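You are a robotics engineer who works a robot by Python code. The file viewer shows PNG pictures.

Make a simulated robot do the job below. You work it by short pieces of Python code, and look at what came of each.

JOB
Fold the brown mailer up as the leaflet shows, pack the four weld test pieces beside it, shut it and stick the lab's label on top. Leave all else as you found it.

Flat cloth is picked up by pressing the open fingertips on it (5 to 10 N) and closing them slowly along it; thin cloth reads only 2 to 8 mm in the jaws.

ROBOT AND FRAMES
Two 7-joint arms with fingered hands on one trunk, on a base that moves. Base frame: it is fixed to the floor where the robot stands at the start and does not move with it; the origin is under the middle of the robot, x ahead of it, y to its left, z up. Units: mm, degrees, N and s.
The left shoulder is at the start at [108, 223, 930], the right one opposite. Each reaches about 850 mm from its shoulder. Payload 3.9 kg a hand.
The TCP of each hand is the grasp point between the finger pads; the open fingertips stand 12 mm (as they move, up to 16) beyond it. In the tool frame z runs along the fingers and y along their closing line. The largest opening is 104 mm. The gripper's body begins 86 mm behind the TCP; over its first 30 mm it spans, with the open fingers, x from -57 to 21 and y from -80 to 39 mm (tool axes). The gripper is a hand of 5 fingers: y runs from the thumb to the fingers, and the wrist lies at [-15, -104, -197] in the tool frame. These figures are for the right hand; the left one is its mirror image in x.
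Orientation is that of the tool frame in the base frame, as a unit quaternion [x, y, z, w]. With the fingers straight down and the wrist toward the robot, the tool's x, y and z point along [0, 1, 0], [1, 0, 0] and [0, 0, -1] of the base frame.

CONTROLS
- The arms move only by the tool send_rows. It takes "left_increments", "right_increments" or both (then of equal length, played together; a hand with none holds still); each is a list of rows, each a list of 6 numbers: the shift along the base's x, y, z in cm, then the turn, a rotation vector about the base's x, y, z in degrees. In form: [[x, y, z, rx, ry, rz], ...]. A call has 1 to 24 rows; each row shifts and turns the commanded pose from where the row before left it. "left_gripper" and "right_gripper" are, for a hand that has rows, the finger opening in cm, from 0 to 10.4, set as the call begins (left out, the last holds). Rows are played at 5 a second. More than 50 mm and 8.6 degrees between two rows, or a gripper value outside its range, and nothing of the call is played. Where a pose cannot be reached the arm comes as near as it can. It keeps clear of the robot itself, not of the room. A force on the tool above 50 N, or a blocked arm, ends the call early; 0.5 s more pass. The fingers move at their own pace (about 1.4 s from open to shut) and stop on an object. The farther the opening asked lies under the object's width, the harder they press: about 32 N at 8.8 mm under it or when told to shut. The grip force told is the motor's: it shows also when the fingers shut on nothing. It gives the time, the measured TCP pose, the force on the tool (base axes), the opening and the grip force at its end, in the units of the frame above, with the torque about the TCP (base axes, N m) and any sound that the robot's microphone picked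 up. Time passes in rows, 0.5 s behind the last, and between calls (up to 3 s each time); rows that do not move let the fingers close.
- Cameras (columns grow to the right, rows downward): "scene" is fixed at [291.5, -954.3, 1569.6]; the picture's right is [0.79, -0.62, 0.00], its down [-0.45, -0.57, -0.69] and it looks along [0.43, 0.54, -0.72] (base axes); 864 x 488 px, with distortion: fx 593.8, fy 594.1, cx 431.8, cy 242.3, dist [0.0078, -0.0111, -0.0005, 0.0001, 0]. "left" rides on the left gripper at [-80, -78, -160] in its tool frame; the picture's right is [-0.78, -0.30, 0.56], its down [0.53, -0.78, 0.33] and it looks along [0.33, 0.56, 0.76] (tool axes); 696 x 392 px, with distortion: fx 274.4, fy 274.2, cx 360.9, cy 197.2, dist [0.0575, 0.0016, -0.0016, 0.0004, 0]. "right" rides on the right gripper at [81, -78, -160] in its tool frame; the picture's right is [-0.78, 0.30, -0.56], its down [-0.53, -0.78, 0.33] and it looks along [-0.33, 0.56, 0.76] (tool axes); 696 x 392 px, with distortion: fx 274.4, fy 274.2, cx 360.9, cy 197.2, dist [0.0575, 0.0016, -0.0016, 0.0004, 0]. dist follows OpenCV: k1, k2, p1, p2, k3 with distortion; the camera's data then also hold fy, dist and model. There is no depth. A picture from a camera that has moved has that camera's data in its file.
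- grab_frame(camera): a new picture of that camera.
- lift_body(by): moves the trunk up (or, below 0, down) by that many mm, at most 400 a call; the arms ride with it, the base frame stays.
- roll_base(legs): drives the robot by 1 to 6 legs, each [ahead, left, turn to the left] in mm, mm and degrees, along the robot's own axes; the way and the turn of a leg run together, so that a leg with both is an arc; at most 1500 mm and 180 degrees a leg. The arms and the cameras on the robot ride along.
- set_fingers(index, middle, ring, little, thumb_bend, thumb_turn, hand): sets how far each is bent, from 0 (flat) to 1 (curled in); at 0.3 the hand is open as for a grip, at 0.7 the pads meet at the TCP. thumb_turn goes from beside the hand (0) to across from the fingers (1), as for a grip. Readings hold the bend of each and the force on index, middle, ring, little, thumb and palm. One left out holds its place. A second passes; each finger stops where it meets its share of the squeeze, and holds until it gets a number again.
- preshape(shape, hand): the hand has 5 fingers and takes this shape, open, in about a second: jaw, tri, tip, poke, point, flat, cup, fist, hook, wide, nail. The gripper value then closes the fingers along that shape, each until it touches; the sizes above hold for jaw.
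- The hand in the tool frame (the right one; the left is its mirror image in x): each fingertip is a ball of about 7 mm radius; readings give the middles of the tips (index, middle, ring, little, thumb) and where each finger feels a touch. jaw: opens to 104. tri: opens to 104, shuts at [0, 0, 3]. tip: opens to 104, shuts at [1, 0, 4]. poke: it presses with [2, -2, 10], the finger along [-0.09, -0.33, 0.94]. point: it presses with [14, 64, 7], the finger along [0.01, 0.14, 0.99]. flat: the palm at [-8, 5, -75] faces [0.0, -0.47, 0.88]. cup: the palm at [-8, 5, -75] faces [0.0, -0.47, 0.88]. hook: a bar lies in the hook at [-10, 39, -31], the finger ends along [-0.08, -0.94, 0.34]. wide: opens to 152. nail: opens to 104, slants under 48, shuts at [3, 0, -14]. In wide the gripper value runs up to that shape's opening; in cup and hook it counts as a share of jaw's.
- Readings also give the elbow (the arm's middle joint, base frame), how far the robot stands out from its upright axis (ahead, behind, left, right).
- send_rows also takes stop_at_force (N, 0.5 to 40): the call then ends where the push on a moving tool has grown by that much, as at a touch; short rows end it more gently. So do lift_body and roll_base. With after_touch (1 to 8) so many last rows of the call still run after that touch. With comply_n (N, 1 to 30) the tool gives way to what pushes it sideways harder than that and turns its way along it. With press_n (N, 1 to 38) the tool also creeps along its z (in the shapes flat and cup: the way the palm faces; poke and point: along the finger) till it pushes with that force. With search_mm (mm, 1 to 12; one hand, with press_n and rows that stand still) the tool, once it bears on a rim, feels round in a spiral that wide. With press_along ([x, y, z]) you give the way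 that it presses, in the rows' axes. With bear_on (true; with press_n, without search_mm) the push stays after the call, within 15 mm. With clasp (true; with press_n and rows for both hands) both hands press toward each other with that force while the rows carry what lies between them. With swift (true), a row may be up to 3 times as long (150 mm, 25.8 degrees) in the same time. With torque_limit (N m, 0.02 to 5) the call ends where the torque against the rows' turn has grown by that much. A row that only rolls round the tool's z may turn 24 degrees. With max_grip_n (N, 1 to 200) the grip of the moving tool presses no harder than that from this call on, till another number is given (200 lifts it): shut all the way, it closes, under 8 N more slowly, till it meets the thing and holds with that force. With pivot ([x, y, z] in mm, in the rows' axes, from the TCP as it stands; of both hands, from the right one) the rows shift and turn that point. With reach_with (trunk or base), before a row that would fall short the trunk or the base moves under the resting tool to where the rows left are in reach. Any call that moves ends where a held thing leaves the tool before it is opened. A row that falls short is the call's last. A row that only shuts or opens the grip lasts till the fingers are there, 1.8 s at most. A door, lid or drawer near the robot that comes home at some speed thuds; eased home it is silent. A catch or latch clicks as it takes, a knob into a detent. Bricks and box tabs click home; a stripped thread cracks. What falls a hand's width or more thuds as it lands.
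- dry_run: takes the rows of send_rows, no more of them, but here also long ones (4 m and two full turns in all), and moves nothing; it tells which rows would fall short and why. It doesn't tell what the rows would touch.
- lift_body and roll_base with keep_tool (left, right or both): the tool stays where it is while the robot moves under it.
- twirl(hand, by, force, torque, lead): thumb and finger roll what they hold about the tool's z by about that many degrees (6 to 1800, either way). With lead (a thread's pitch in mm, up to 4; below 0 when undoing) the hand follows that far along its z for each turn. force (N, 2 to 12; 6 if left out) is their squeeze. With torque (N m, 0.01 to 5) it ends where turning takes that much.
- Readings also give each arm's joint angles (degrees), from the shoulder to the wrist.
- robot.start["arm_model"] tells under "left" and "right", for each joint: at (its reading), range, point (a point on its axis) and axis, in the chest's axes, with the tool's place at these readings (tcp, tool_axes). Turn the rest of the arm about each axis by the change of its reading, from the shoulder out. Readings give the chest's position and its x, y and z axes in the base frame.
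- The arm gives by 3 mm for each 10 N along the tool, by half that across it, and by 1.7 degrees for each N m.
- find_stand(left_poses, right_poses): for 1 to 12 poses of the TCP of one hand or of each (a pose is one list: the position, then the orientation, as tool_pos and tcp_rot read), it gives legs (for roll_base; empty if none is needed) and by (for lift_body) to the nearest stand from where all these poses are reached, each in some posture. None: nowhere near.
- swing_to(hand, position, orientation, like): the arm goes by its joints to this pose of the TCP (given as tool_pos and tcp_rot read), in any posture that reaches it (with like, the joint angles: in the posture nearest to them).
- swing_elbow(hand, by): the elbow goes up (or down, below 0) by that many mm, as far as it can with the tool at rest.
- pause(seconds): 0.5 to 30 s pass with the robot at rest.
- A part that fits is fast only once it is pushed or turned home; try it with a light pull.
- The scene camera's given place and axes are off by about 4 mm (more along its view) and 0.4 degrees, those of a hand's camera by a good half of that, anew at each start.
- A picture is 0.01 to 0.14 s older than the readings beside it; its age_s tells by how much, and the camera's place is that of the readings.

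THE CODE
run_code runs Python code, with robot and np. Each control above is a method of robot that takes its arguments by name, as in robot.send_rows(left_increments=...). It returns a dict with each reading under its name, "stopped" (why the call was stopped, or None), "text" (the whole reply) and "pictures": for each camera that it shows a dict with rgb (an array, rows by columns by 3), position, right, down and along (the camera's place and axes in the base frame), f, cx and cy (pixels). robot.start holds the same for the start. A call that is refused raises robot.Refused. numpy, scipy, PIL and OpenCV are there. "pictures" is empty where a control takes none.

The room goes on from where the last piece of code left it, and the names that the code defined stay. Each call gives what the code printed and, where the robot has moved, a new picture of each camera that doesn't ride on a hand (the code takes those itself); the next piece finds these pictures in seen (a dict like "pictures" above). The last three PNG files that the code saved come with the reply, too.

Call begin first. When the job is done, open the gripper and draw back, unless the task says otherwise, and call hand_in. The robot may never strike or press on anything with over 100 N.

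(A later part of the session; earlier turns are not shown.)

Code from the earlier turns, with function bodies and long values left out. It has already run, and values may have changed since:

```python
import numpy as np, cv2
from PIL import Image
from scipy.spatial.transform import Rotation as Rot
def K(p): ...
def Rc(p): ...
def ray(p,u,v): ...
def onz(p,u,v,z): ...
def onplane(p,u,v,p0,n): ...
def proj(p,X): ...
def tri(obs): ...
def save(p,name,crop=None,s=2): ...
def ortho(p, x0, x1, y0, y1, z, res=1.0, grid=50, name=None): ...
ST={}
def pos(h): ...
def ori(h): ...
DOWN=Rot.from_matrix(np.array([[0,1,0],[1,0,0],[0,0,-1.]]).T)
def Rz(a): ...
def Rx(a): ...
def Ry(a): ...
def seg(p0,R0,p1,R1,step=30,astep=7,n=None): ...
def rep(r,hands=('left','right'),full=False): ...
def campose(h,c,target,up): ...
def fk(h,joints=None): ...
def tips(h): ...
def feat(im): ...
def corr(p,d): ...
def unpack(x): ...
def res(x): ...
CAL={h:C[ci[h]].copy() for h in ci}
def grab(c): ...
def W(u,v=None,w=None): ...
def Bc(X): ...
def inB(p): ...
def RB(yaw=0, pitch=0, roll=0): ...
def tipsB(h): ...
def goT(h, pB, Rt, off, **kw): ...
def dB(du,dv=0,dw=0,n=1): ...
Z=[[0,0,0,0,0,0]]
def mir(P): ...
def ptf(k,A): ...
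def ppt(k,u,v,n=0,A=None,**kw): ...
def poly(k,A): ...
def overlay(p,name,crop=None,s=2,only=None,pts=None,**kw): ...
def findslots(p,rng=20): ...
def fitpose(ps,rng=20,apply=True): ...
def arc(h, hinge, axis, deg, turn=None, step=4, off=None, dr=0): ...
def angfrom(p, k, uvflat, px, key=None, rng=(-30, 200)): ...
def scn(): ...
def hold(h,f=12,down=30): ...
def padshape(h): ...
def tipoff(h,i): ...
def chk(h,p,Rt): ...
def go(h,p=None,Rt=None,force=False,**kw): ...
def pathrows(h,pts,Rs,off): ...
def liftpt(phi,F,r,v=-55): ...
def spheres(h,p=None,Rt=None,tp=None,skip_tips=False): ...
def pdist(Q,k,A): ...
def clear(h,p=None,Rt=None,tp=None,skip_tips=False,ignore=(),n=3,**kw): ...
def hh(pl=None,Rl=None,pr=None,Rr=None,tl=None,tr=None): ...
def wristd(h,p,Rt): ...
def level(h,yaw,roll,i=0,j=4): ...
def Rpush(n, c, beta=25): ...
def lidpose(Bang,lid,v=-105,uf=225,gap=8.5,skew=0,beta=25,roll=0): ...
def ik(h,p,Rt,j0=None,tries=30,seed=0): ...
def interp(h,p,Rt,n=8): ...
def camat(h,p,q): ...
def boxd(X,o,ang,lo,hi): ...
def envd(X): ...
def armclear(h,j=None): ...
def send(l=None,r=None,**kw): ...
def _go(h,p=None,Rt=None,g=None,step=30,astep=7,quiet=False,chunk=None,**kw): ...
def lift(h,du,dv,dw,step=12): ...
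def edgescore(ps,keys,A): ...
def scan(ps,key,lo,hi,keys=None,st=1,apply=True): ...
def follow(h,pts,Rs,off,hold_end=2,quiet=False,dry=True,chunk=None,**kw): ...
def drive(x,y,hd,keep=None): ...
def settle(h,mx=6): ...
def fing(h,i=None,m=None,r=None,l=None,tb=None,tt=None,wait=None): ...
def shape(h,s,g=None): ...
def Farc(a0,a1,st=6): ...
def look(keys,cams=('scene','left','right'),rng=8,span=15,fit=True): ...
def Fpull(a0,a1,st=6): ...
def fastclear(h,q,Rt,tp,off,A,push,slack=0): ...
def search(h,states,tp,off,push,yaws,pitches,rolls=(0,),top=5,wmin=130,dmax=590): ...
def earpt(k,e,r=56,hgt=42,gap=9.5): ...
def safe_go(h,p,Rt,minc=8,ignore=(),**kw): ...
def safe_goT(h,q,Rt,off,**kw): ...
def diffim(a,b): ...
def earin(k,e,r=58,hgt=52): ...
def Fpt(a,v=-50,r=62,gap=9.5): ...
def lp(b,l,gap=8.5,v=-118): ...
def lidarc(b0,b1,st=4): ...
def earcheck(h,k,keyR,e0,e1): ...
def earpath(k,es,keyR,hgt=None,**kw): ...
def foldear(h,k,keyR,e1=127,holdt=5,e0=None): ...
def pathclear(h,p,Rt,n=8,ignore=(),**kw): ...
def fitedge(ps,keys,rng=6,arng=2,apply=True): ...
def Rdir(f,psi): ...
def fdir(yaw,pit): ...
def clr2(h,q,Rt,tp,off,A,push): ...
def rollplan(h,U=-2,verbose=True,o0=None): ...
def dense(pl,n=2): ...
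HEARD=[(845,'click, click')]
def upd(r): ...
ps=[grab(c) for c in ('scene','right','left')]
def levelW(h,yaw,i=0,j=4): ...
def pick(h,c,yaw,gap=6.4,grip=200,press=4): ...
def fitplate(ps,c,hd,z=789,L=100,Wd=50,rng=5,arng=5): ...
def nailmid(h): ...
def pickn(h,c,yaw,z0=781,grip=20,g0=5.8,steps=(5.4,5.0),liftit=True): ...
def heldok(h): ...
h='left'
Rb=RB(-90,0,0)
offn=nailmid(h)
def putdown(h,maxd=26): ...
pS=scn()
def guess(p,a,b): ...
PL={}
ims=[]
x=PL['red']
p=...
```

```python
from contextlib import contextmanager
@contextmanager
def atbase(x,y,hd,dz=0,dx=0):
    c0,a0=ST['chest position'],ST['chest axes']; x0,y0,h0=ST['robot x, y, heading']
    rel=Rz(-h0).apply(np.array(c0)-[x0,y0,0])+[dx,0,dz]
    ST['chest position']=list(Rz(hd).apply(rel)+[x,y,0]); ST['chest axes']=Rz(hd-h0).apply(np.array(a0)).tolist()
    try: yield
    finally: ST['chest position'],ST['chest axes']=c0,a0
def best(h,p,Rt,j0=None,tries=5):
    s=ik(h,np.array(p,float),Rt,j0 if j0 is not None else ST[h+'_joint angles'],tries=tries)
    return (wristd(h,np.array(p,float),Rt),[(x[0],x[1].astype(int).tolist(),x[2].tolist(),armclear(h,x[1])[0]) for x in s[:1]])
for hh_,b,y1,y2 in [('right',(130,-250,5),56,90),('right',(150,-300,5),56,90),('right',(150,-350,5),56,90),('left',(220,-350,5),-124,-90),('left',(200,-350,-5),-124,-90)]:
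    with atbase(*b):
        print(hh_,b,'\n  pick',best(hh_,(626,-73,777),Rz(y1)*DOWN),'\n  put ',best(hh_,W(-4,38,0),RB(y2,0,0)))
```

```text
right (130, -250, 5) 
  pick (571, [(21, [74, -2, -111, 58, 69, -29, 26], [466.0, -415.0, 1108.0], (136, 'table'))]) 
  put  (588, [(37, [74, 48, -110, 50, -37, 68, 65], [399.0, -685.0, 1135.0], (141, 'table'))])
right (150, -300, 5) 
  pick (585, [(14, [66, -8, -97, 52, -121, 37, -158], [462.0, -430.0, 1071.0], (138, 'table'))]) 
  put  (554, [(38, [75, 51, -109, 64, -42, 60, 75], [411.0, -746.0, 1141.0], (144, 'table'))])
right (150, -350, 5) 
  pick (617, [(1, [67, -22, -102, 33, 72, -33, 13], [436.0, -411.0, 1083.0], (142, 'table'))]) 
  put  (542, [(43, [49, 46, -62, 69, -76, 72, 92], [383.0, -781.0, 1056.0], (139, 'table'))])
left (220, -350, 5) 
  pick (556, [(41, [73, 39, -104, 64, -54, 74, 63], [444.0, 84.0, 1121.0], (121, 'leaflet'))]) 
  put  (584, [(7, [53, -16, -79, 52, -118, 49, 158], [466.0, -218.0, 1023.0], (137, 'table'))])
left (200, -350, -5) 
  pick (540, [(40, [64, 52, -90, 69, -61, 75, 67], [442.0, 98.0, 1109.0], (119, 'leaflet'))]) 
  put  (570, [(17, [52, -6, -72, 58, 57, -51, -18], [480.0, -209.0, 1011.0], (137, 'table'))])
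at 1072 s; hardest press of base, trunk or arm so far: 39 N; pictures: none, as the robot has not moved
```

```python
def rel(x,y,z):
    x0,y0,h0=ST['robot x, y, heading']; return Rz(h0).apply([x,y,z])+[x0,y0,0]
def relR(yaw,pit=0): return Rz(ST['robot x, y, heading'][2]+yaw)*Ry(-pit)*DOWN
print(best('left',rel(370,230,930),relR(-40,20)))
safe_go('left',rel(370,230,930),relR(-40,20))
print(ST['left_elbow'],ST['left_joint angles'],ST['stands out'])
shape('right','nail',5.8)
safe_go('right',rel(370,-200,950),relR(45,0))
print(ST['right_elbow'],ST['right_joint angles'],ST['stands out'])
drive(150,-250,5)
```

```text
(303, [(14, [-7, 73, -12, 130, 62, -29, 3], [97.0, -86.0, 1107.0], (258, 'table'))])
[101.0, -273.1, 907.6] [-4.0, 21.6, 17.4, 130.2, -119.8, 79.2, 150.3] [415.0, 354.0, 417.0, 614.0]
[362.3, -1007.3, 1405.0] [-39.4, 146.2, 6.4, 129.1, -27.1, -9.2, 139.7] [433.0, 353.0, 416.0, 479.0]
t=1090 stopped=None
  left pos [499.6   9.5 930.7] F [ 0.9  0.  -0.4] gap 58.7 gf 0.1 ff [0.0, 0.0, 0.0, 0.0, 0.0, 0.0]
  right pos [ 535.7 -420.4  948.6] F [0.4 0.4 0. ] gap 58.0 gf 0.1 ff [0.0, 0.1, 0.0, 0.0, 0.0, 0.0]
  TEXT: hardest press of base, trunk or arm so far: 39 N | stops so far: 3
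[149.3, -250.3, 5.3] [(206, 'table'), (209, 'disp')] [(311, 'table'), (469, 'leaflet')]
at 1090 s; hardest press of base, trunk or arm so far: 39 N; pictures: scene
```

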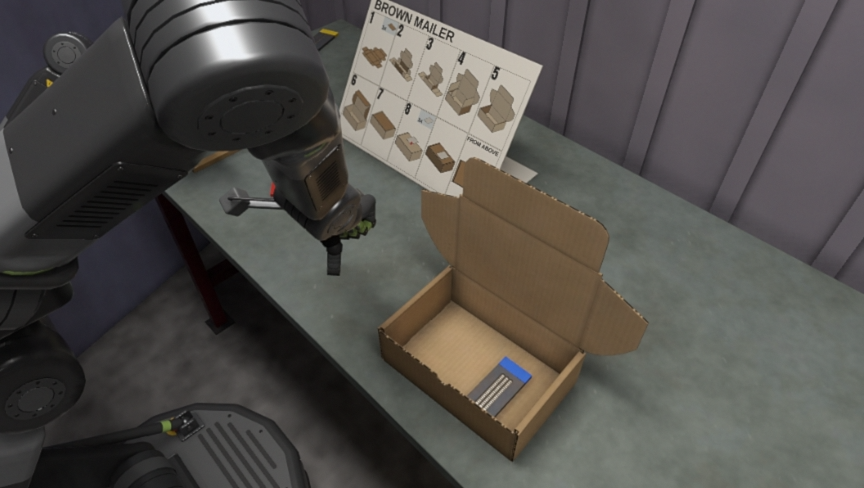

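```python
_envd=envd
def envd(X):
    d=_envd(X); d['cam']=np.linalg.norm(np.atleast_2d(X)-[291.5,-954.3,1569.6],axis=1)-60; return d
safe_go('left',rel(340,350,960),relR(-20,20))
h='right'; Rt=Rz(56)*DOWN
print(chk(h,np.array([630,-85,860.]),Rt)[:200])
r=upd(robot.swing_elbow(hand='right',by=-150)); print(ST['right_elbow'],ST['right_joint angles'])
print(chk(h,np.array([630,-85,860.]),Rt)[:200])
safe_go(h,[640,-75,860],Rt); print(ST['right_elbow'],ST['right_joint angles'],armclear(h))
p=grab('right'); x=fitplate([p],(626,-73),-33.7); save(p,'l.png')
```

```text
right hand would fall short: row 5, 6, 7, 8, 9, 10, 11, 12 (row 5: joint 1, 2 at its end (1 is at the shoulder); short by 18.0 mm and 0.0 degrees; another posture of the arm reaches the last pose; wit
[347.9, -754.3, 1262.7] [-63.9, 114.2, 46.4, 129.0, 68.1, -33.1, 26.5]
right hand would fall short: row 5, 6, 7, 8, 9, 10, 11, 12 (row 5: joint 1, 2 at its end (1 is at the shoulder); short by 18.0 mm and 0.0 degrees; another posture of the arm reaches the last pose; wit
Traceback (most recent call last):
  File "code133", line 10, in <module>
    safe_go(h,[640,-75,860],Rt); print(ST['right_elbow'],ST['right_joint angles'],armclear(h))
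    ~~~~~~~^^^^^^^^^^^^^^^^^^^^
  File "code65", line 9, in safe_go
    return go(h,p,Rt,quiet=True,**kw)
  File "code31", line 11, in go
    if not t.startswith('every row is in reach') and not force: raise RuntimeError(t)
                                                                ^^^^^^^^^^^^^^^^^^^^^
RuntimeError: right hand would fall short: row 5, 6, 7, 8, 9, 10, 11, 12, 13 (row 5: joint 1, 2 at its end (1 is at the shoulder); short by 11.0 mm and 0.0 degrees; another posture of the arm reaches the last pose; with reach_with the robot looks for a place from which the rows are in reach)
right fingertips at the last pose, as now bent (base frame): [[661.0, -44.0, 868.0], [646.0, -82.0, 908.0], [657.0, -94.0, 916.0], [666.0, -101.0, 923.0], [620.0, -105.0, 869.0]]
at 1094 s; hardest press of base, trunk or arm so far: 39 N; pictures: scene
```

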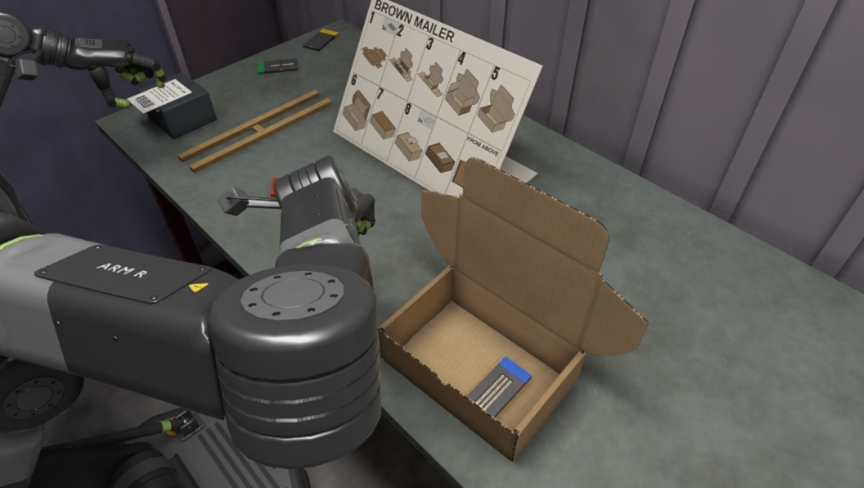

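```python
def simswing(h,j1,n=14):
    j0=np.array(ST[h+'_joint angles']); m=robot.start['arm_model'][h]; worst=[]
    for t in np.linspace(0,1,n):
        j=j0+(np.array(j1)-j0)*t; F=fk(h,j)
        M=Rot.identity()
        for i in range(7): M=M*Rot.from_rotvec(np.array(m['axis'][i])*np.radians(j[i]-m['at'][i]))
        Rt=Rot.from_matrix(np.array(ST['chest axes']).T)*M*Rot.from_matrix(np.array(m['tool_axes']).T)
        X,rad,nm=spheres(h,F[-1],Rt); e=min((round(float((v-rad).min())),k) for k,v in envd(X).items())
        worst.append((F[-1].round(),F[3].round(),clear(h,F[-1],Rt,n=1,ignore=('table',))[0],e,armclear(h,j)[0],hh(**({'pr':F[-1],'Rr':Rt} if h=='right' else {'pl':F[-1],'Rl':Rt}))[0]))
    return worst
h='right'; pt=np.array([560,-250,980.]); Rt=Rz(56)*DOWN
sols=ik(h,pt,Rt,[74,20,-111,90,69,-29,26],tries=14)
for s in sols: print(s)
```

```text
(26, array([ 85.,  40., -90., 118.,  65., -57.,  33.]), array([ 458., -643., 1184.]))
(26, array([ 77.,  39., -80., 118.,  63., -63.,  30.]), array([ 454., -641., 1151.]))
(24, array([  81.,   40.,  -85.,  118., -116.,   59., -148.]), array([ 456., -642., 1169.]))
(22, array([  77.,   39.,  -80.,  118., -117.,   63., -150.]), array([ 454., -641., 1150.]))
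(19, array([ 41.,  19., -36., 118.,  46., -96.,   7.]), array([ 401., -548.,  982.]))
(17, array([  67.,   37.,  -69.,  118., -119.,   70., -155.]), array([ 446., -633., 1109.]))
(14, array([  60.,   34.,  -60.,  118., -122.,   76., -158.]), array([ 438., -621., 1076.]))
(13, array([  36.,   11.,  -28.,  118.,   40., -102.,   -0.]), array([ 385., -511.,  959.]))
(5, array([  31.,   -1.,  -19.,  118.,   29., -110.,  -13.]), array([ 358., -447.,  938.]))
(5, array([  31.,   -1.,  -18.,  118.,   29., -110.,  -13.]), array([ 357., -444.,  938.]))
(1, array([  29.,  -10.,  -12.,  118.,   20., -114.,  -22.]), array([ 340., -399.,  935.]))
(1, array([  29.,  -10.,  -12.,  118.,   20., -114.,  -22.]), array([ 340., -399.,  935.]))
at 1094 s; hardest press of base, trunk or arm so far: 39 N; pictures: none, as the robot has not moved
```

```python
for w in simswing(h,[85,40,-90,118,65,-57,33]): print(w)
```

```text
(array([ 533., -418.,  949.]), array([ 343., -752., 1262.]), (96, 'wL', 'pip'), (168, 'table'), (236, 'cam'), 468)
(array([ 549., -472.,  957.]), array([ 307., -770., 1267.]), (88, 'wL', 'pip'), (175, 'table'), (219, 'cam'), 503)
(array([ 555., -515.,  961.]), array([ 273., -783., 1260.]), (86, 'wL', 'pip'), (180, 'table'), (219, 'cam'), 531)
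(array([ 556., -542.,  960.]), array([ 246., -793., 1241.]), (88, 'lid', 'pip'), (179, 'table'), (234, 'cam'), 552)
(array([ 555., -551.,  953.]), array([ 229., -797., 1214.]), (88, 'lid', 'pip'), (172, 'table'), (259, 'cam'), 563)
(array([ 556., -542.,  945.]), array([ 223., -797., 1182.]), (83, 'F', 'ttip'), (163, 'table'), (288, 'cam'), 563)
(array([ 560., -518.,  937.]), array([ 230., -791., 1150.]), (74, 'F', 'ttip'), (155, 'table'), (285, 'table'), 553)
(array([ 565., -480.,  934.]), array([ 249., -781., 1122.]), (64, 'wL', 'pip'), (151, 'table'), (276, 'table'), 533)
(array([ 570., -434.,  936.]), array([ 278., -766., 1102.]), (53, 'wL', 'pip'), (153, 'table'), (274, 'table'), 505)
(array([ 571., -384.,  944.]), array([ 314., -747., 1092.]), (59, 'wL', 'mcp'), (160, 'table'), (272, 'table'), 471)
(array([ 569., -337.,  954.]), array([ 355., -725., 1096.]), (69, 'wL', 'mcp'), (170, 'table'), (268, 'table'), 428)
(array([ 564., -297.,  964.]), array([ 394., -699., 1113.]), (106, 'wL', 'mcp'), (181, 'table'), (273, 'table'), 379)
(array([ 559., -268.,  972.]), array([ 430., -673., 1143.]), (144, 'wL', 'palm'), (190, 'table'), (293, 'table'), 340)
(array([ 559., -254.,  978.]), array([ 457., -644., 1185.]), (173, 'wL', 'mid'), (196, 'table'), (331, 'table'), 316)
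at 1094 s; hardest press of base, trunk or arm so far: 39 N; pictures: none, as the robot has not moved
```

```python
go(h,pos(h)+[-50,0,0],quiet=True)
pt=np.array([520,-240,980.]); s=ik(h,pt,Rt,[85,40,-90,118,65,-57,33],tries=1)[0]; print(s)
w=simswing(h,s[1]); print(min(x[2] for x in w),min(x[3] for x in w),min(x[4] for x in w),min(x[5] for x in w))
if min(x[2] for x in w)[0]>70:
    r=upd(robot.swing_to(hand=h,position=pt.tolist(),orientation=Rt.as_quat().tolist(),like=s[1].tolist())); rep(r,[h],True)
    safe_go(h,[640,-75,860],Rt); print(ST['right_elbow'],ST['right_joint angles'],armclear(h))
    p=grab('right'); x=fitplate([p],(626,-73),-33.7); save(p,'l.png')
```

```text
(19, array([ 85.,  39., -90., 125.,  61., -60.,  42.]), array([ 462., -638., 1182.]))
(88, 'wL', 'pip') (163, 'table') (214, 'cam') 295
t=1101 stopped=None
  right pos [ 521.  -239.   980.6] F [-0.1 -0.3  0.8] gap 58.0 gf 0.1 ff [0.0, 0.0, 0.1, 0.0, 0.0, 0.0]
    q [0.291, 0.957, 0.001, -0.001] elbow [464.1, -640.7, 1171.8] joints [81.7, 38.6, -86.9, 125.3, 59.4, -62.2, 40.9]
  TEXT: hardest press of base, trunk or arm so far: 39 N | stops so far: 3
[495.9, -452.5, 1107.7] [73.5, 4.6, -92.5, 72.1, 59.4, -46.6, 25.0] [(221, 'table'), (275, 'leaflet')]
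plate [627.6 -72.7 -34.3] score 0.86
at 1103 s; hardest press of base, trunk or arm so far: 39 N; pictures: scene, f.png, l.png
```

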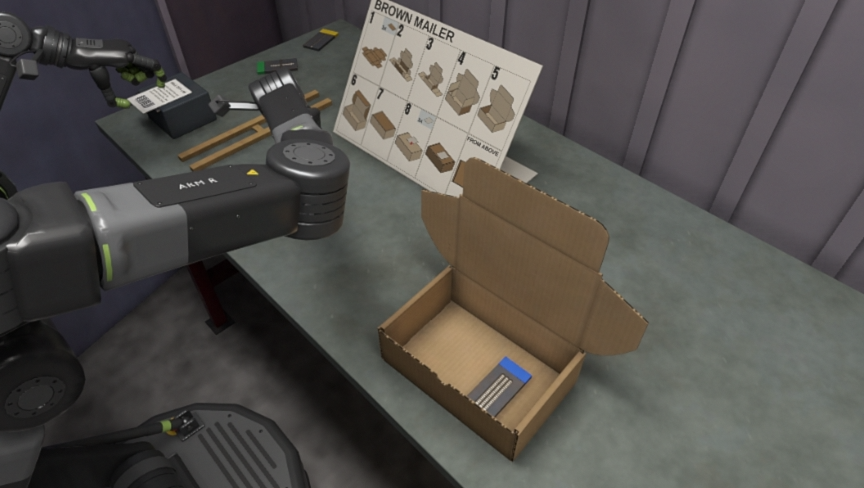

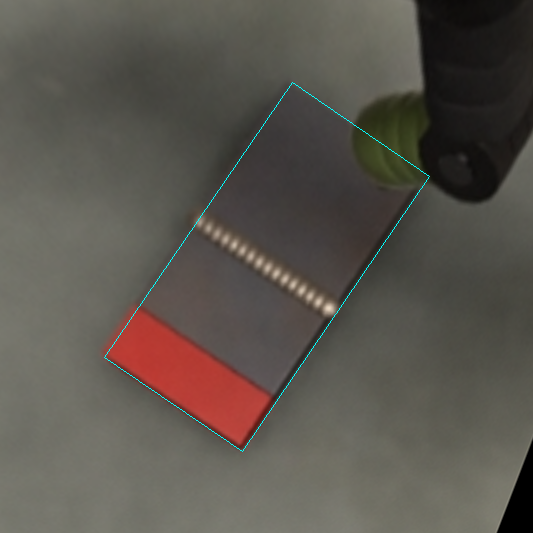

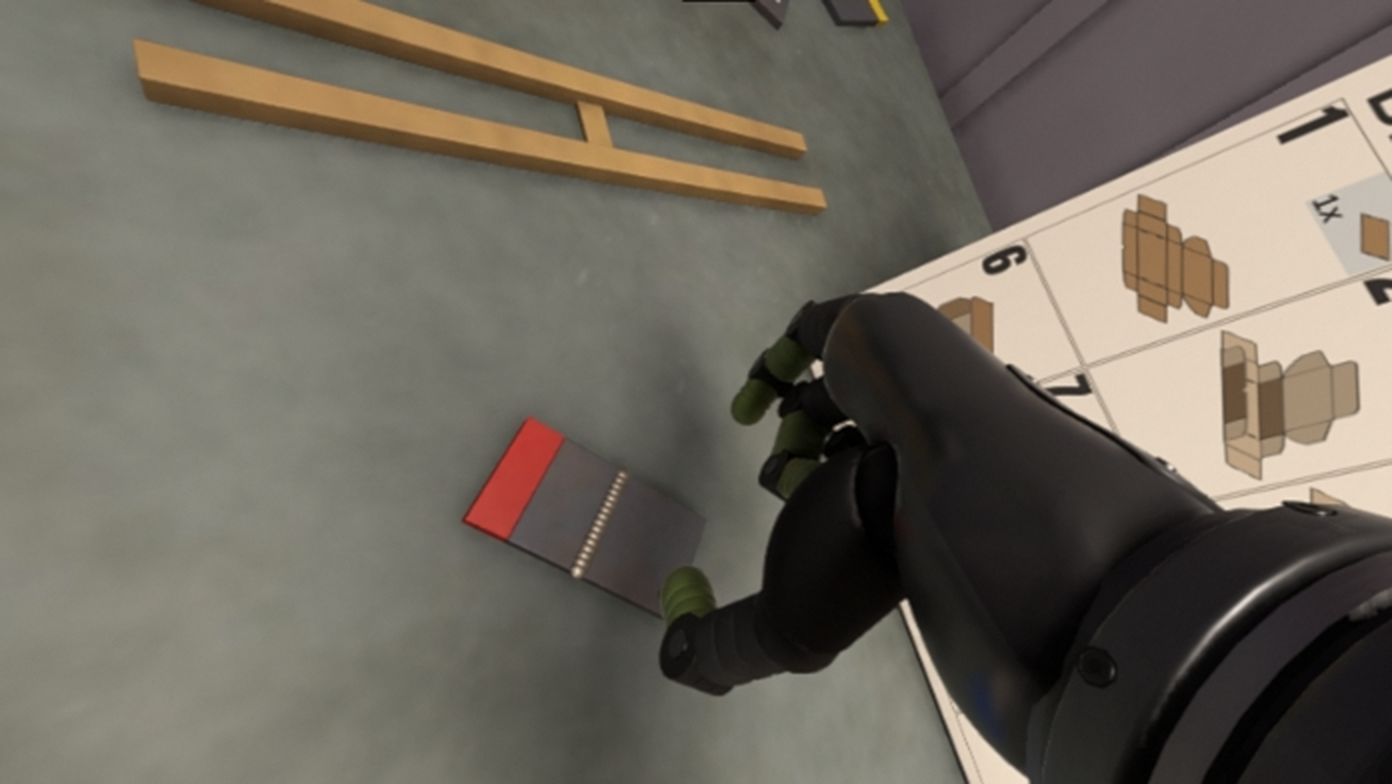

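```python
pickn('right',(628.3,-71.8),-34.3+90,grip=26)
ims=[]
for i in range(4):
    p=grab('right'); ims.append(np.array(Image.fromarray(p['rgb']).crop((230,150,410,330)).resize((500,500),Image.LANCZOS)))
    t=ST['right_touch']; print(ST['clock'],t[0],t[4],ST['right_fingertips'][0::4],ST['right_finger forces'][0::4],ST['right_mean force'])
    if i<3: upd(robot.pause(seconds=6))
Image.fromarray(np.hstack(ims)).save('l.png')
```

```text
touch True [[651.2, -42.7, 789.2], [609.2, -102.4, 790.4]]
5.4 53.4 [[650.0, -43.7, 788.1], [609.9, -101.3, 788.9]] [-2.1, -1.0, 6.6] [0.6, 0.1, 0.0, 0.0, 5.3, 0.0]
5.0 50.4 [[645.7, -48.4, 788.5], [611.4, -99.2, 788.4]] [0.7, -0.2, 3.2] [4.8, 0.0, 0.0, 0.1, 3.6, 0.0]
t=1119 stopped=None
  right pos [629.9 -73.1 775.9] F [-0.5 -0.8  4.5] gap 50.3 gf 26.2 ff [20.9, 0.1, 0.0, 0.0, 23.2, 0.1]
  TEXT: right joints allow a turn about the tool's z of: [70.0, -10.0] | hardest press of base, trunk or arm so far: 39 N | stops so far: 3
[[644.9, -49.0, 788.0], [611.9, -98.2, 788.8]] [[1.4, 28.4, -11.9], [0.6, -30.8, -13.1]] [[0.3, 24.7, -11.3], None, None, None, [-0.7, -25.5, -10.0]]
t=1121 stopped=None
  right pos [630.9 -71.8 784.1] F [ 1.3  0.1 -3.2] gap 50.3 gf 26.3 ff [19.6, 0.0, 0.0, 0.0, 19.7, 0.0]
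  TEXT: right joints allow a turn about the tool's z of: [80.0, -10.0] | hardest press of base, trunk or arm so far: 39 N | stops so far: 3
[-0.16, 0.03, -3.35] [[645.9, -47.7, 796.1], [613.2, -95.9, 796.7]] [[1.4, 28.4, -11.9], [1.0, -29.8, -12.7]] [[0.1, 25.3, -10.6], None, None, None, [-0.3, -25.2, -12.1]]
1121.0 [0.1, 25.3, -10.6] [-0.3, -25.2, -12.1] [[1.4, 28.4, -11.9], [1.0, -29.8, -12.7]] [19.6, 19.7] [-0.16, 0.03, -3.35]
1127.0 [0.4, 25.1, -10.6] [-0.2, -25.8, -10.9] [[1.4, 28.4, -11.9], [-0.2, -30.1, -12.7]] [21.1, 21.1] [0.02, 0.03, -3.19]
1133.0 [0.2, 24.7, -11.4] [0.1, -25.6, -10.7] [[1.4, 28.4, -11.9], [-0.2, -30.1, -12.7]] [21.1, 21.1] [-0.04, -0.05, -3.22]
1139.0 [-0.4, 25.9, -11.8] [0.2, -24.5, -10.7] [[1.2, 30.1, -12.0], [0.8, -29.2, -12.8]] [21.3, 21.4] [0.0, 0.02, -3.17]
at 1139 s; hardest press of base, trunk or arm so far: 39 N; pictures: scene, l.png
```

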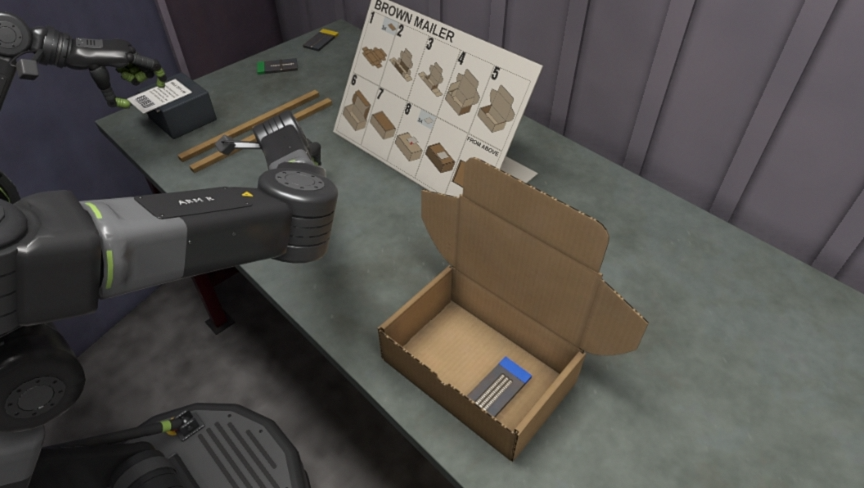

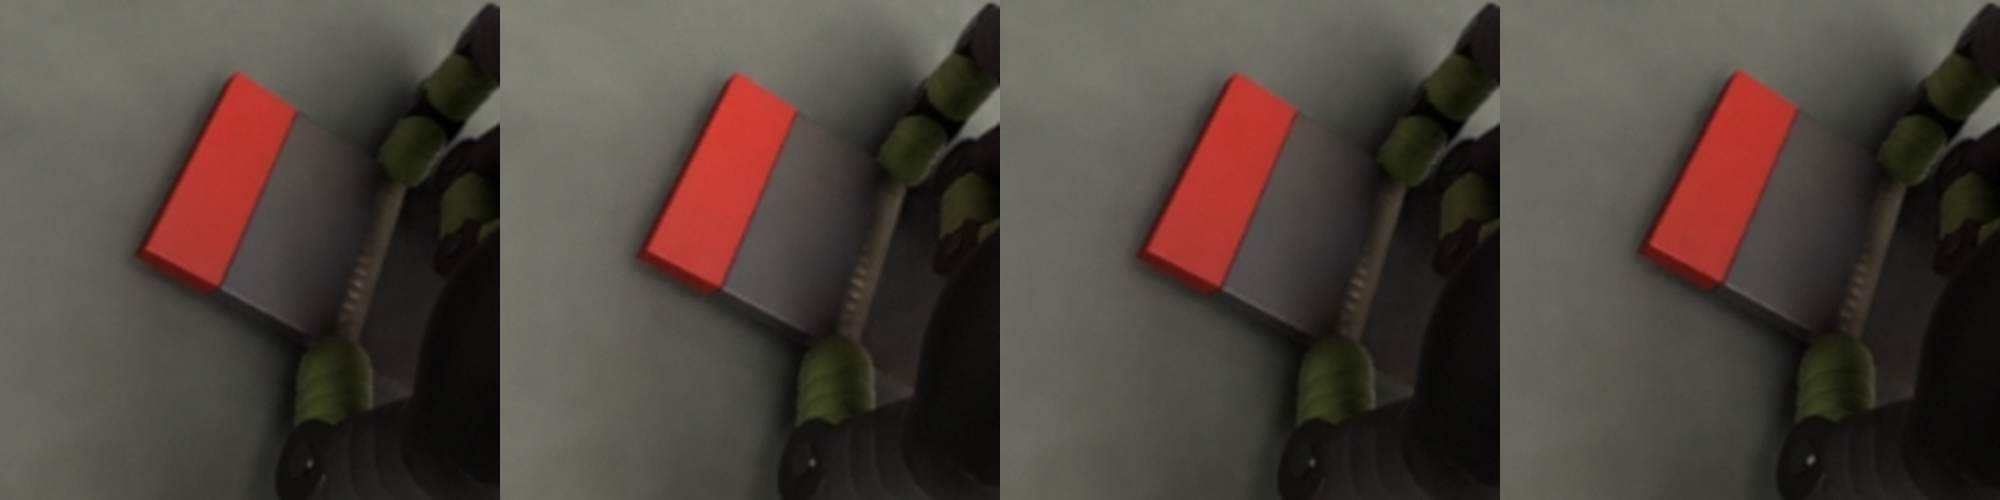

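```python
h='right'; offn=nailmid(h); Rb=RB(90,0,0)
way=[((-25,240,45),Rb),((-20,225,120),Rb),((-6,40,120),Rb),((-6,40,28),Rb)]
rows=[];lp=pos(h);lR=ori(h)
for q,Rt in way:
    p=W(q)-Rt.apply(offn); rows.append(list((p-lp)/10)+list((Rt*lR.inv()).as_rotvec(degrees=True))); lp,lR=p,Rt
print(robot.dry_run(right_increments=[[float(a) for a in r] for r in rows])['text'][:300])
print(clear(h,W(-6,40,10.5)-Rb.apply(offn),Rb,ignore=('floor','table'),n=4))
send(r=[[0,0,.5,0,0,0]]*5,quiet=True); heldok(h)
for q,Rt in way:
    safe_goT(h,q,Rt,offn,step=9,astep=2.5,minc=3); heldok(h); print(ST['right_joint angles'],armclear(h))
save(grab('right'),'l.png')
```

```text
every row is in reach
right fingertips at the last pose, as now bent (base frame): [[615.0, -551.0, 809.0], [631.0, -581.0, 856.0], [647.0, -581.0, 862.0], [659.0, -579.0, 867.0], [626.0, -609.0, 810.0]]
[(11, 'iL', 'pip'), (17, 'eFL', 'pip'), (19, 'oL', 'pip'), (21, 'eBL', 'pip')]
  touch [-0.1, 26.0, -11.0] [-0.8, -23.9, -11.2] gap 47.1 F [0.7, -0.7, -2.8]
  touch [0.1, 26.6, -11.2] [0.0, -23.3, -11.0] gap 47.1 F [0.2, -0.6, -3.4]
[66.3, 50.3, -90.6, 92.4, 109.1, -52.1, -69.0] [(177, 'table'), (295, 'leaflet')]
  touch [1.0, 26.2, -10.7] [0.3, -24.4, -11.9] gap 46.9 F [0.1, 0.6, -3.0]
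[72.8, 54.6, -87.8, 97.3, 111.6, -59.0, -64.9] [(248, 'table'), (331, 'leaflet')]
  touch [-1.5, 23.6, -7.3] [-1.7, -25.7, -3.4] gap 51.8 F [0.1, 0.5, -4.2]
[72.9, 62.7, -84.7, 73.1, 123.3, -76.8, -94.0] [(253, 'table'), (335, 'cam')]
  touch [-2.3, 24.5, -7.8] [-2.6, -26.5, -4.2] gap 51.8 F [0.3, -0.5, -3.9]
[62.9, 56.1, -85.1, 62.7, 123.9, -70.3, -103.6] [(160, 'table'), (360, 'leaflet')]
at 1161 s; hardest press of base, trunk or arm so far: 39 N; pictures: scene, l.png
```

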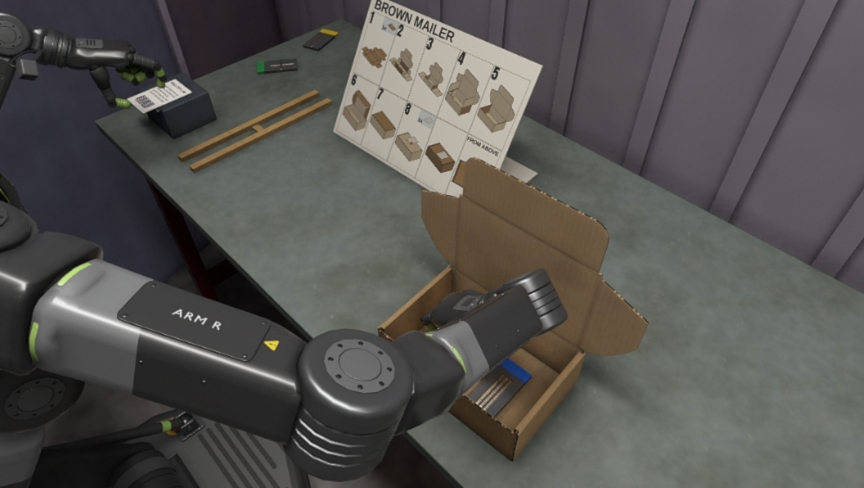

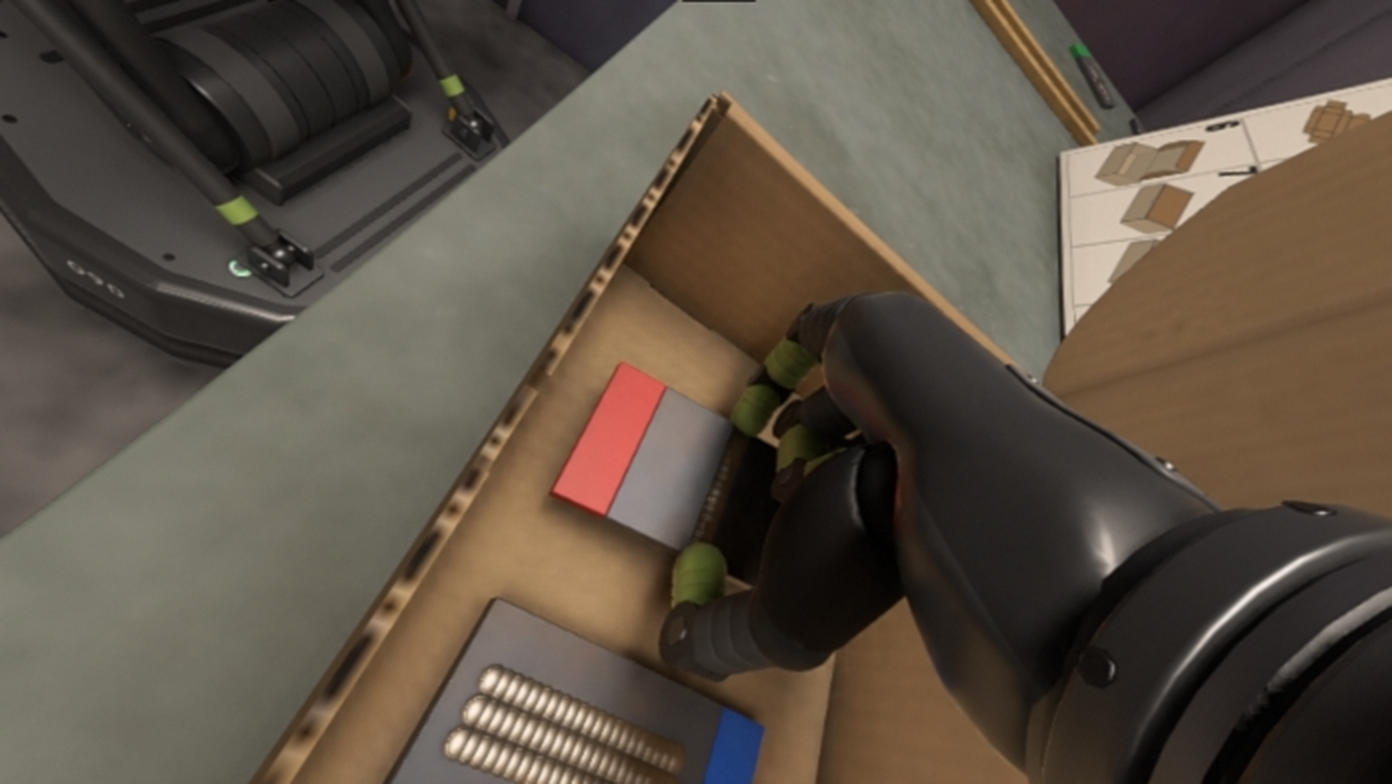

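```python
def putdown(h,maxd=26):
    r=send(**{h[0]:dB(0,0,-maxd,min(24,int(maxd/1.3)))},stop_at_force=3.5,quiet=True)
    print(tipsB(h)[[0,4]].round(1).tolist(),r[h+'_force'])
    if not r['stopped']: raise RuntimeError('no touch')
    r=send(**{h[0]:Z*5},press_n=2,press_along=[0,0,-1],quiet=True); print(tipsB(h)[[0,4]].round(1).tolist(),r[h+'_force'])
    send(**{h[0]:dB(0,0,4,3)+Z*3,h[0]+'g':5.9},max_grip_n=200,quiet=True); print(ST[h+'_force'],ST[h+'_finger forces'])
    lift(h,0,0,25,step=8)
putdown('right')
safe_goT(h,(-20,30,125),Rb,nailmid(h),step=20,minc=3)
p=grab('right'); save(p,'l.png')
safe_go(h,rel(400,-130,950),relR(55,0))
print(ST['right_joint angles'],ST['right_elbow'],ST['stands out'],HEARD)
```

```text
[[-6.9, 67.5, 14.5], [-6.8, 9.5, 16.3]] [-0.4, 0.5, -2.5]
[[-6.9, 67.9, 14.2], [-6.7, 9.9, 16.0]] [0.1, 0.0, -1.5]
[-0.4, 0.0, 0.7] [0.3, 0.0, 0.0, 0.0, 0.1, 0.1]
[80.0, 56.6, -89.3, 121.4, 72.5, -49.6, 12.9] [397.1, -719.6, 1173.1] [465.0, 353.0, 477.0, 550.0] [(845, 'click, click'), (916.2, 'heard: click, click')]
at 1172 s; hardest press of base, trunk or arm so far: 39 N; pictures: scene, l.png
```

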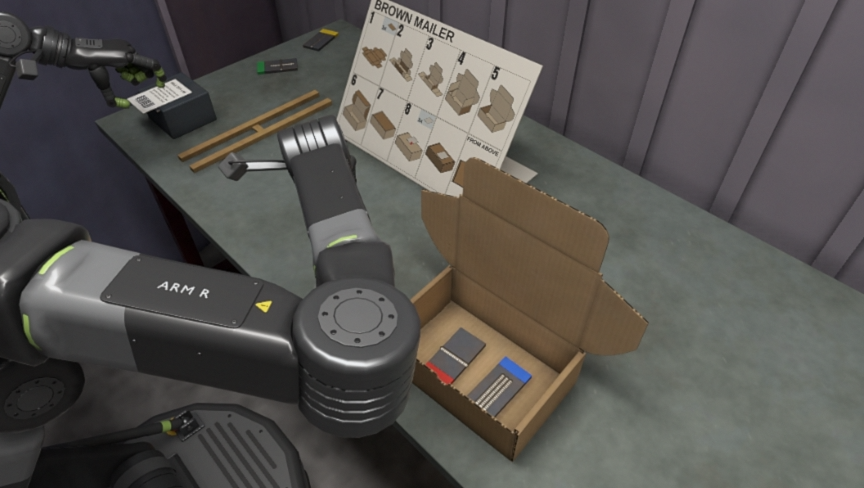

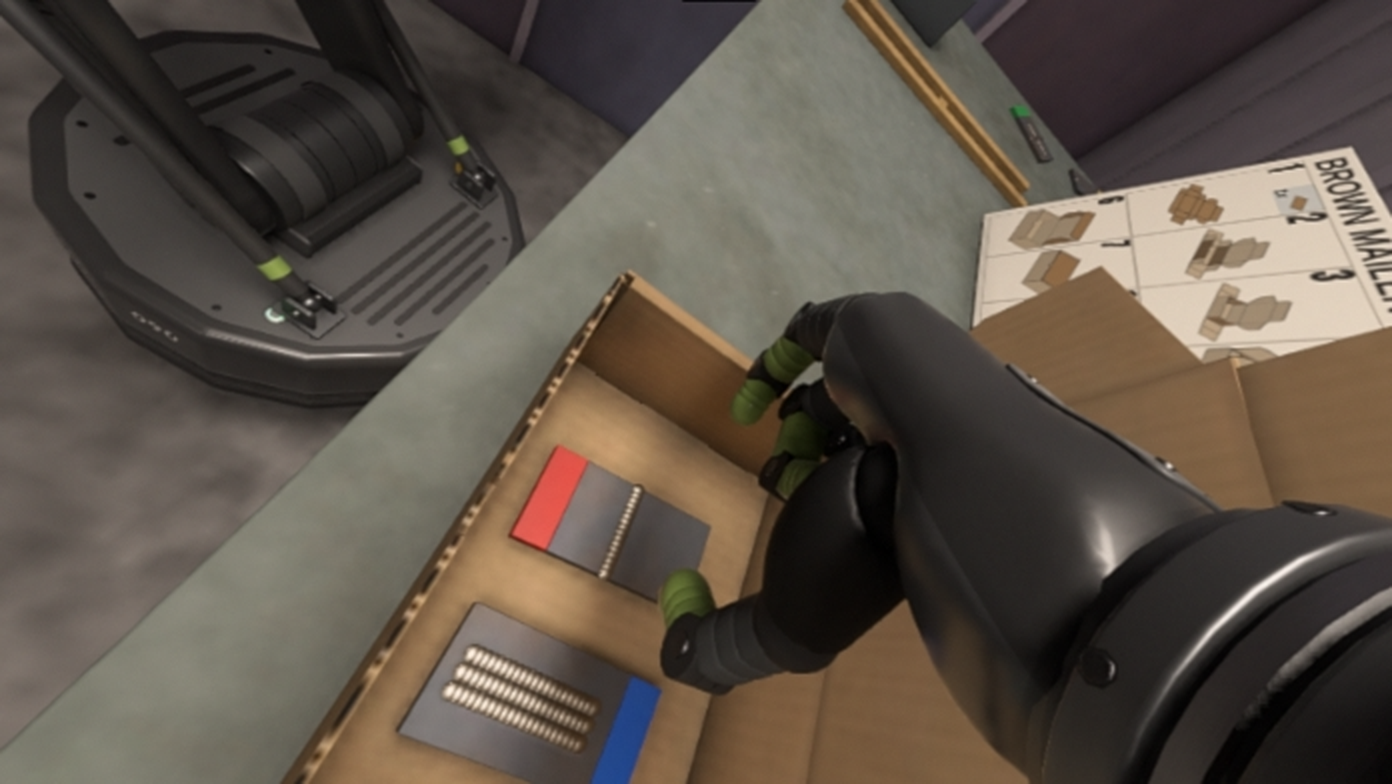

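```python
for uv in [(58,374),(110,342),(165,311),(195,290),(220,326),(207,324),(232,322)]: print(uv,onz(ps[0],*uv,0).round())
pl=grab('left'); save(pl,'l.png')
pS0=corr(robot.start['pictures']['scene'],CAL['scene']) if 'pictures' in robot.start else None
save(pS0,'o.png')
a=ortho(ps[0],-200,900,0,1200,0,1.5,grid=100); b=ortho(pl,-200,900,0,1200,0,1.5,grid=100)
Image.fromarray(np.hstack([a,b])).save('f.png')
```

```text
(58, 374) [-22. 489.   0.]
(110, 342) [138. 509.   0.]
(165, 311) [320. 521.   0.]
(195, 290) [433. 544.   0.]
(220, 326) [437. 352.   0.]
(207, 324) [408. 386.   0.]
(232, 322) [475. 343.   0.]
at 1172 s; hardest press of base, trunk or arm so far: 39 N; pictures: l.png, o.png, f.png
```

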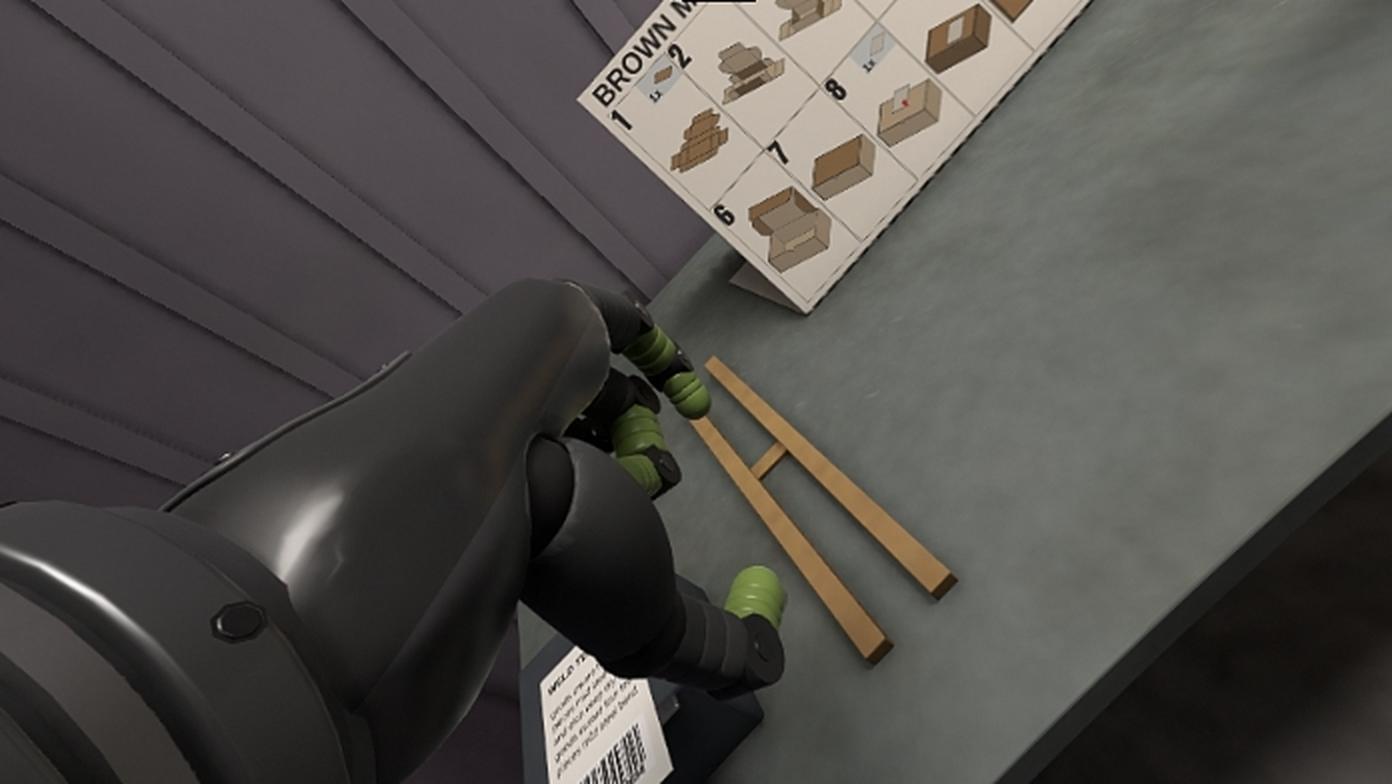

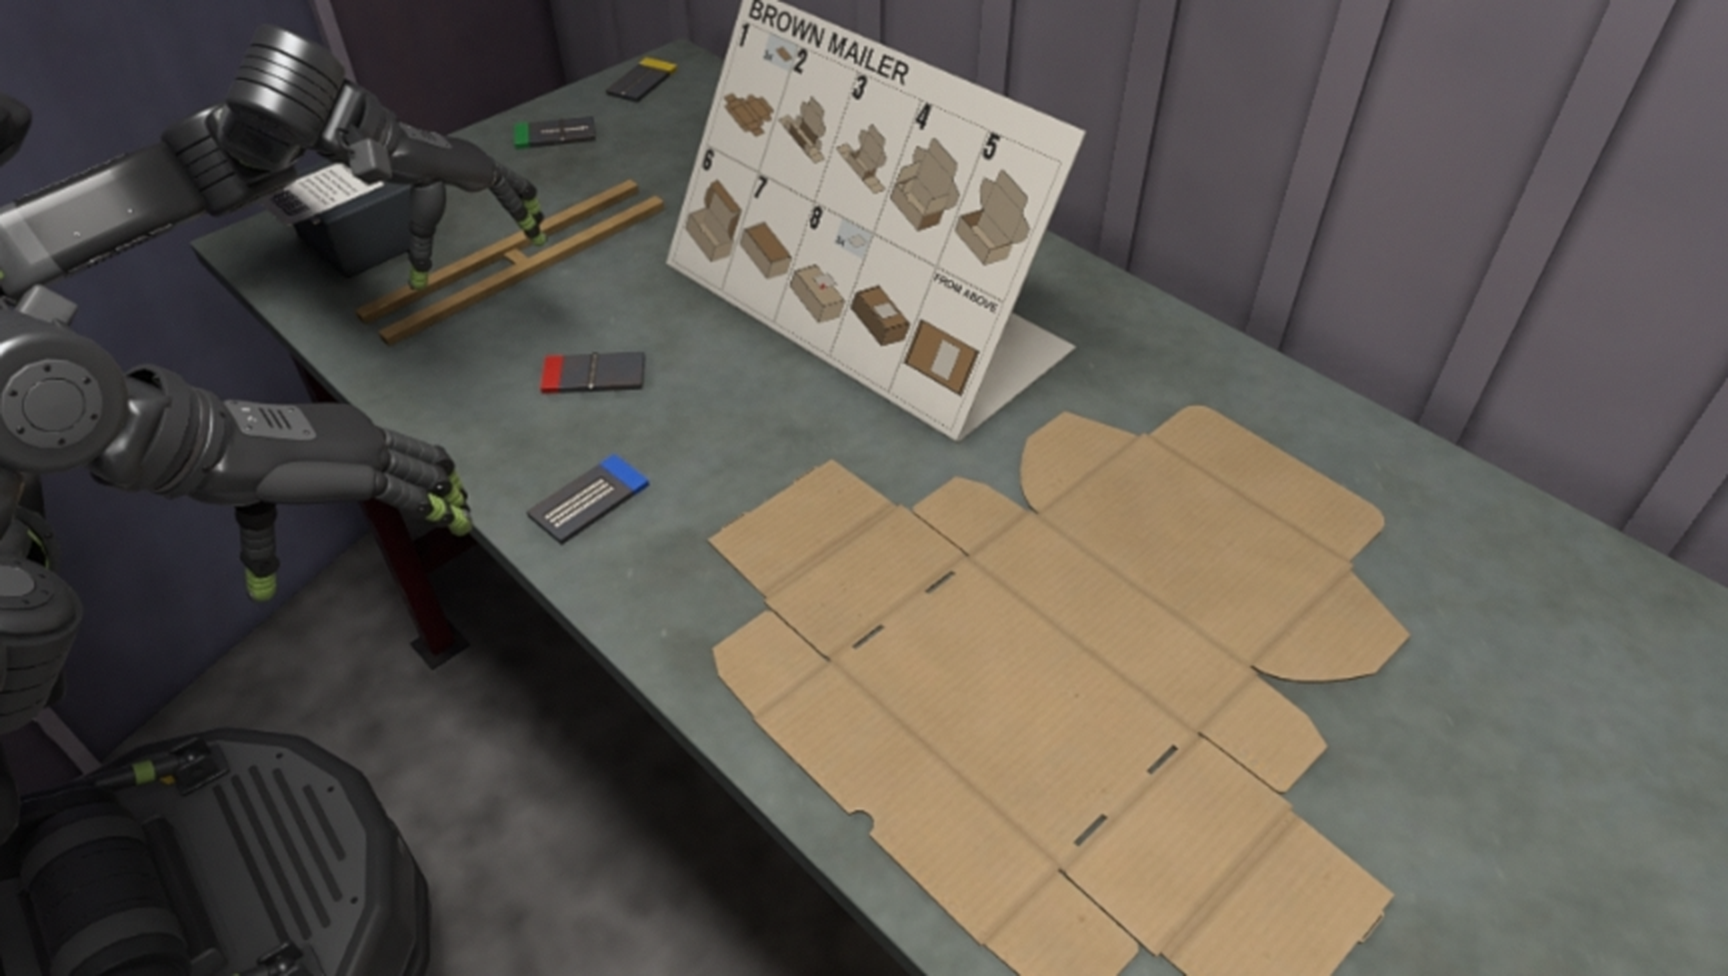

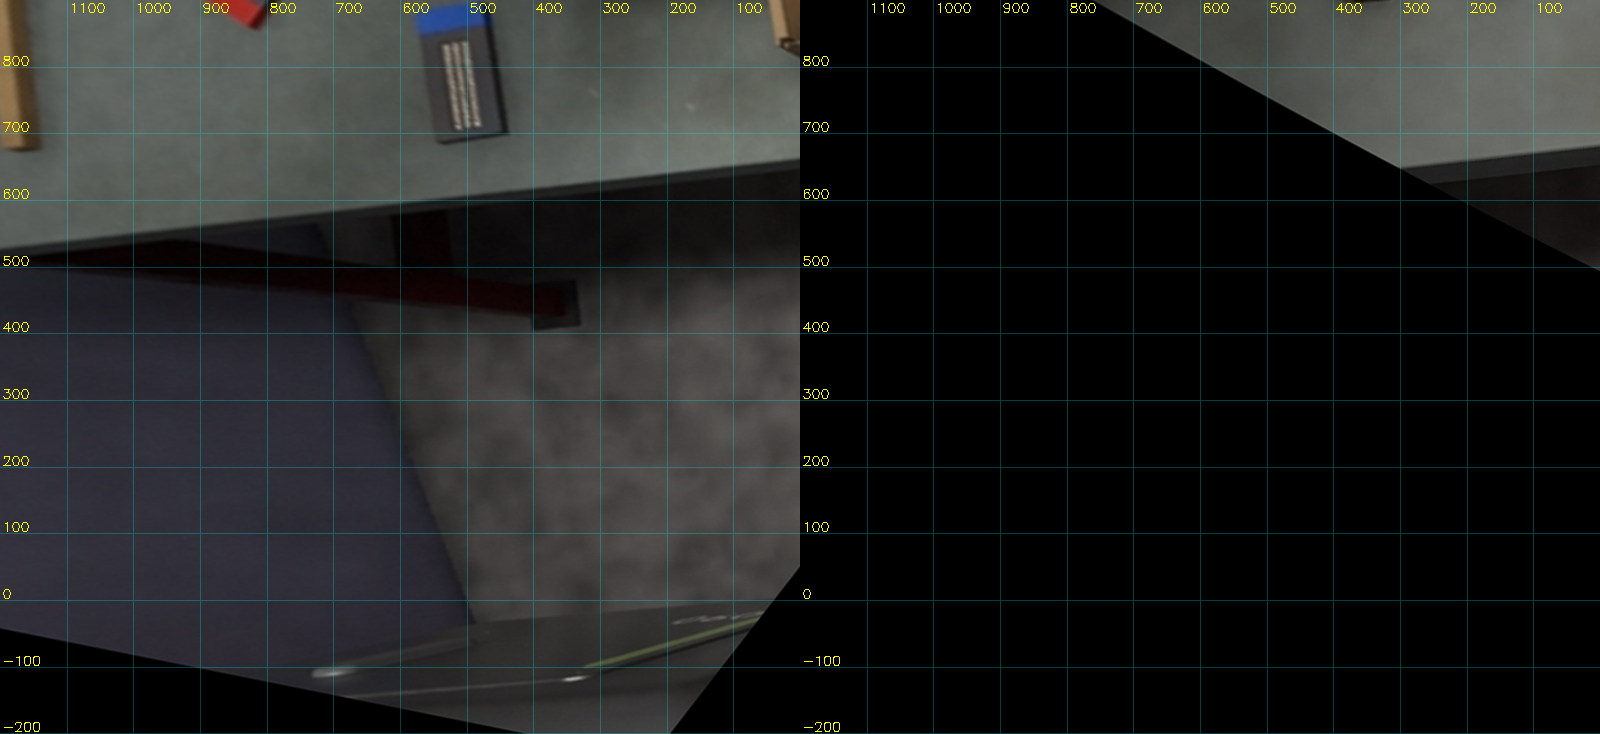

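```python
for uv in [(192,168),(331,100),(180,157),(318,92)]: print(onz(pS0,*uv,795).round())
_envd2=envd
def envd(X):
    d=_envd2(X); d['wallL']=(np.array([0,490,0.])-np.atleast_2d(X))@np.array([-0.361,0.933,0]); return d
safe_go('right',rel(400,-190,990),relR(45,10))
safe_go('left',rel(420,190,990),relR(-35,10))
for s in ('left','right'): print(ST[s+'_elbow'],ST[s+'_joint angles'])
print(ST['stands out'])
with atbase(195,55,-25):
    print(armclear('left'),armclear('right'),fk('left')[[1,3,-1]].round(),fk('right')[[1,3,-1]].round())
with atbase(195,55,-25,dz=-140,dx=50):
    for nm_,c,yaw,ro in [('green',(817,365),-116.3,0),('yellow',(974,418),-62,0),('yellow',(974,418),-62,30),('yellow',(974,418),-62,-30),('stage',(600,-60),-85,0)]:
        Rt=Rz(yaw)*Rx(ro)*DOWN; print(nm_,ro,best('left',np.array([*c,789])-Rt.apply([0,0,-12]),Rt))
```

```text
[483.  94. 795.]
[837. 132. 795.]
[478. 144. 795.]
[830. 180. 795.]
[256.8, 105.0, 934.5] [21.2, 22.3, 0.4, 127.7, -134.4, 97.5, 172.7]
[325.2, -769.1, 1185.1] [78.0, 72.3, -85.1, 127.9, 70.7, -40.4, 16.0]
[475.0, 352.0, 414.0, 597.0]
[(1, 'disp'), (76, 'table')] [(343, 'table'), (510, 'cam')] [[ 299.  250. 1209.]
 [ 464.  309.  932.]
 [ 657.   50.  990.]] [[ 109. -154. 1210.]
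 [  83. -480. 1185.]
 [ 477. -283.  989.]]
green 0 (585, [(21, [70, 71, -78, 51, -56, 94, 66], [579.0, 454.0, 1029.0], (119, 'disp'))])
yellow 0 (667, [])
yellow 30 (577, [(53, [33, 65, -17, 55, -91, 52, 99], [552.0, 457.0, 958.0], (63, 'disp'))])
yellow -30 (762, [])
stage 0 (334, [(20, [24, 21, -26, 124, 46, -94, -11], [513.0, 268.0, 791.0], (-75, 'disp'))])
at 1176 s; hardest press of base, trunk or arm so far: 39 N; pictures: scene
```

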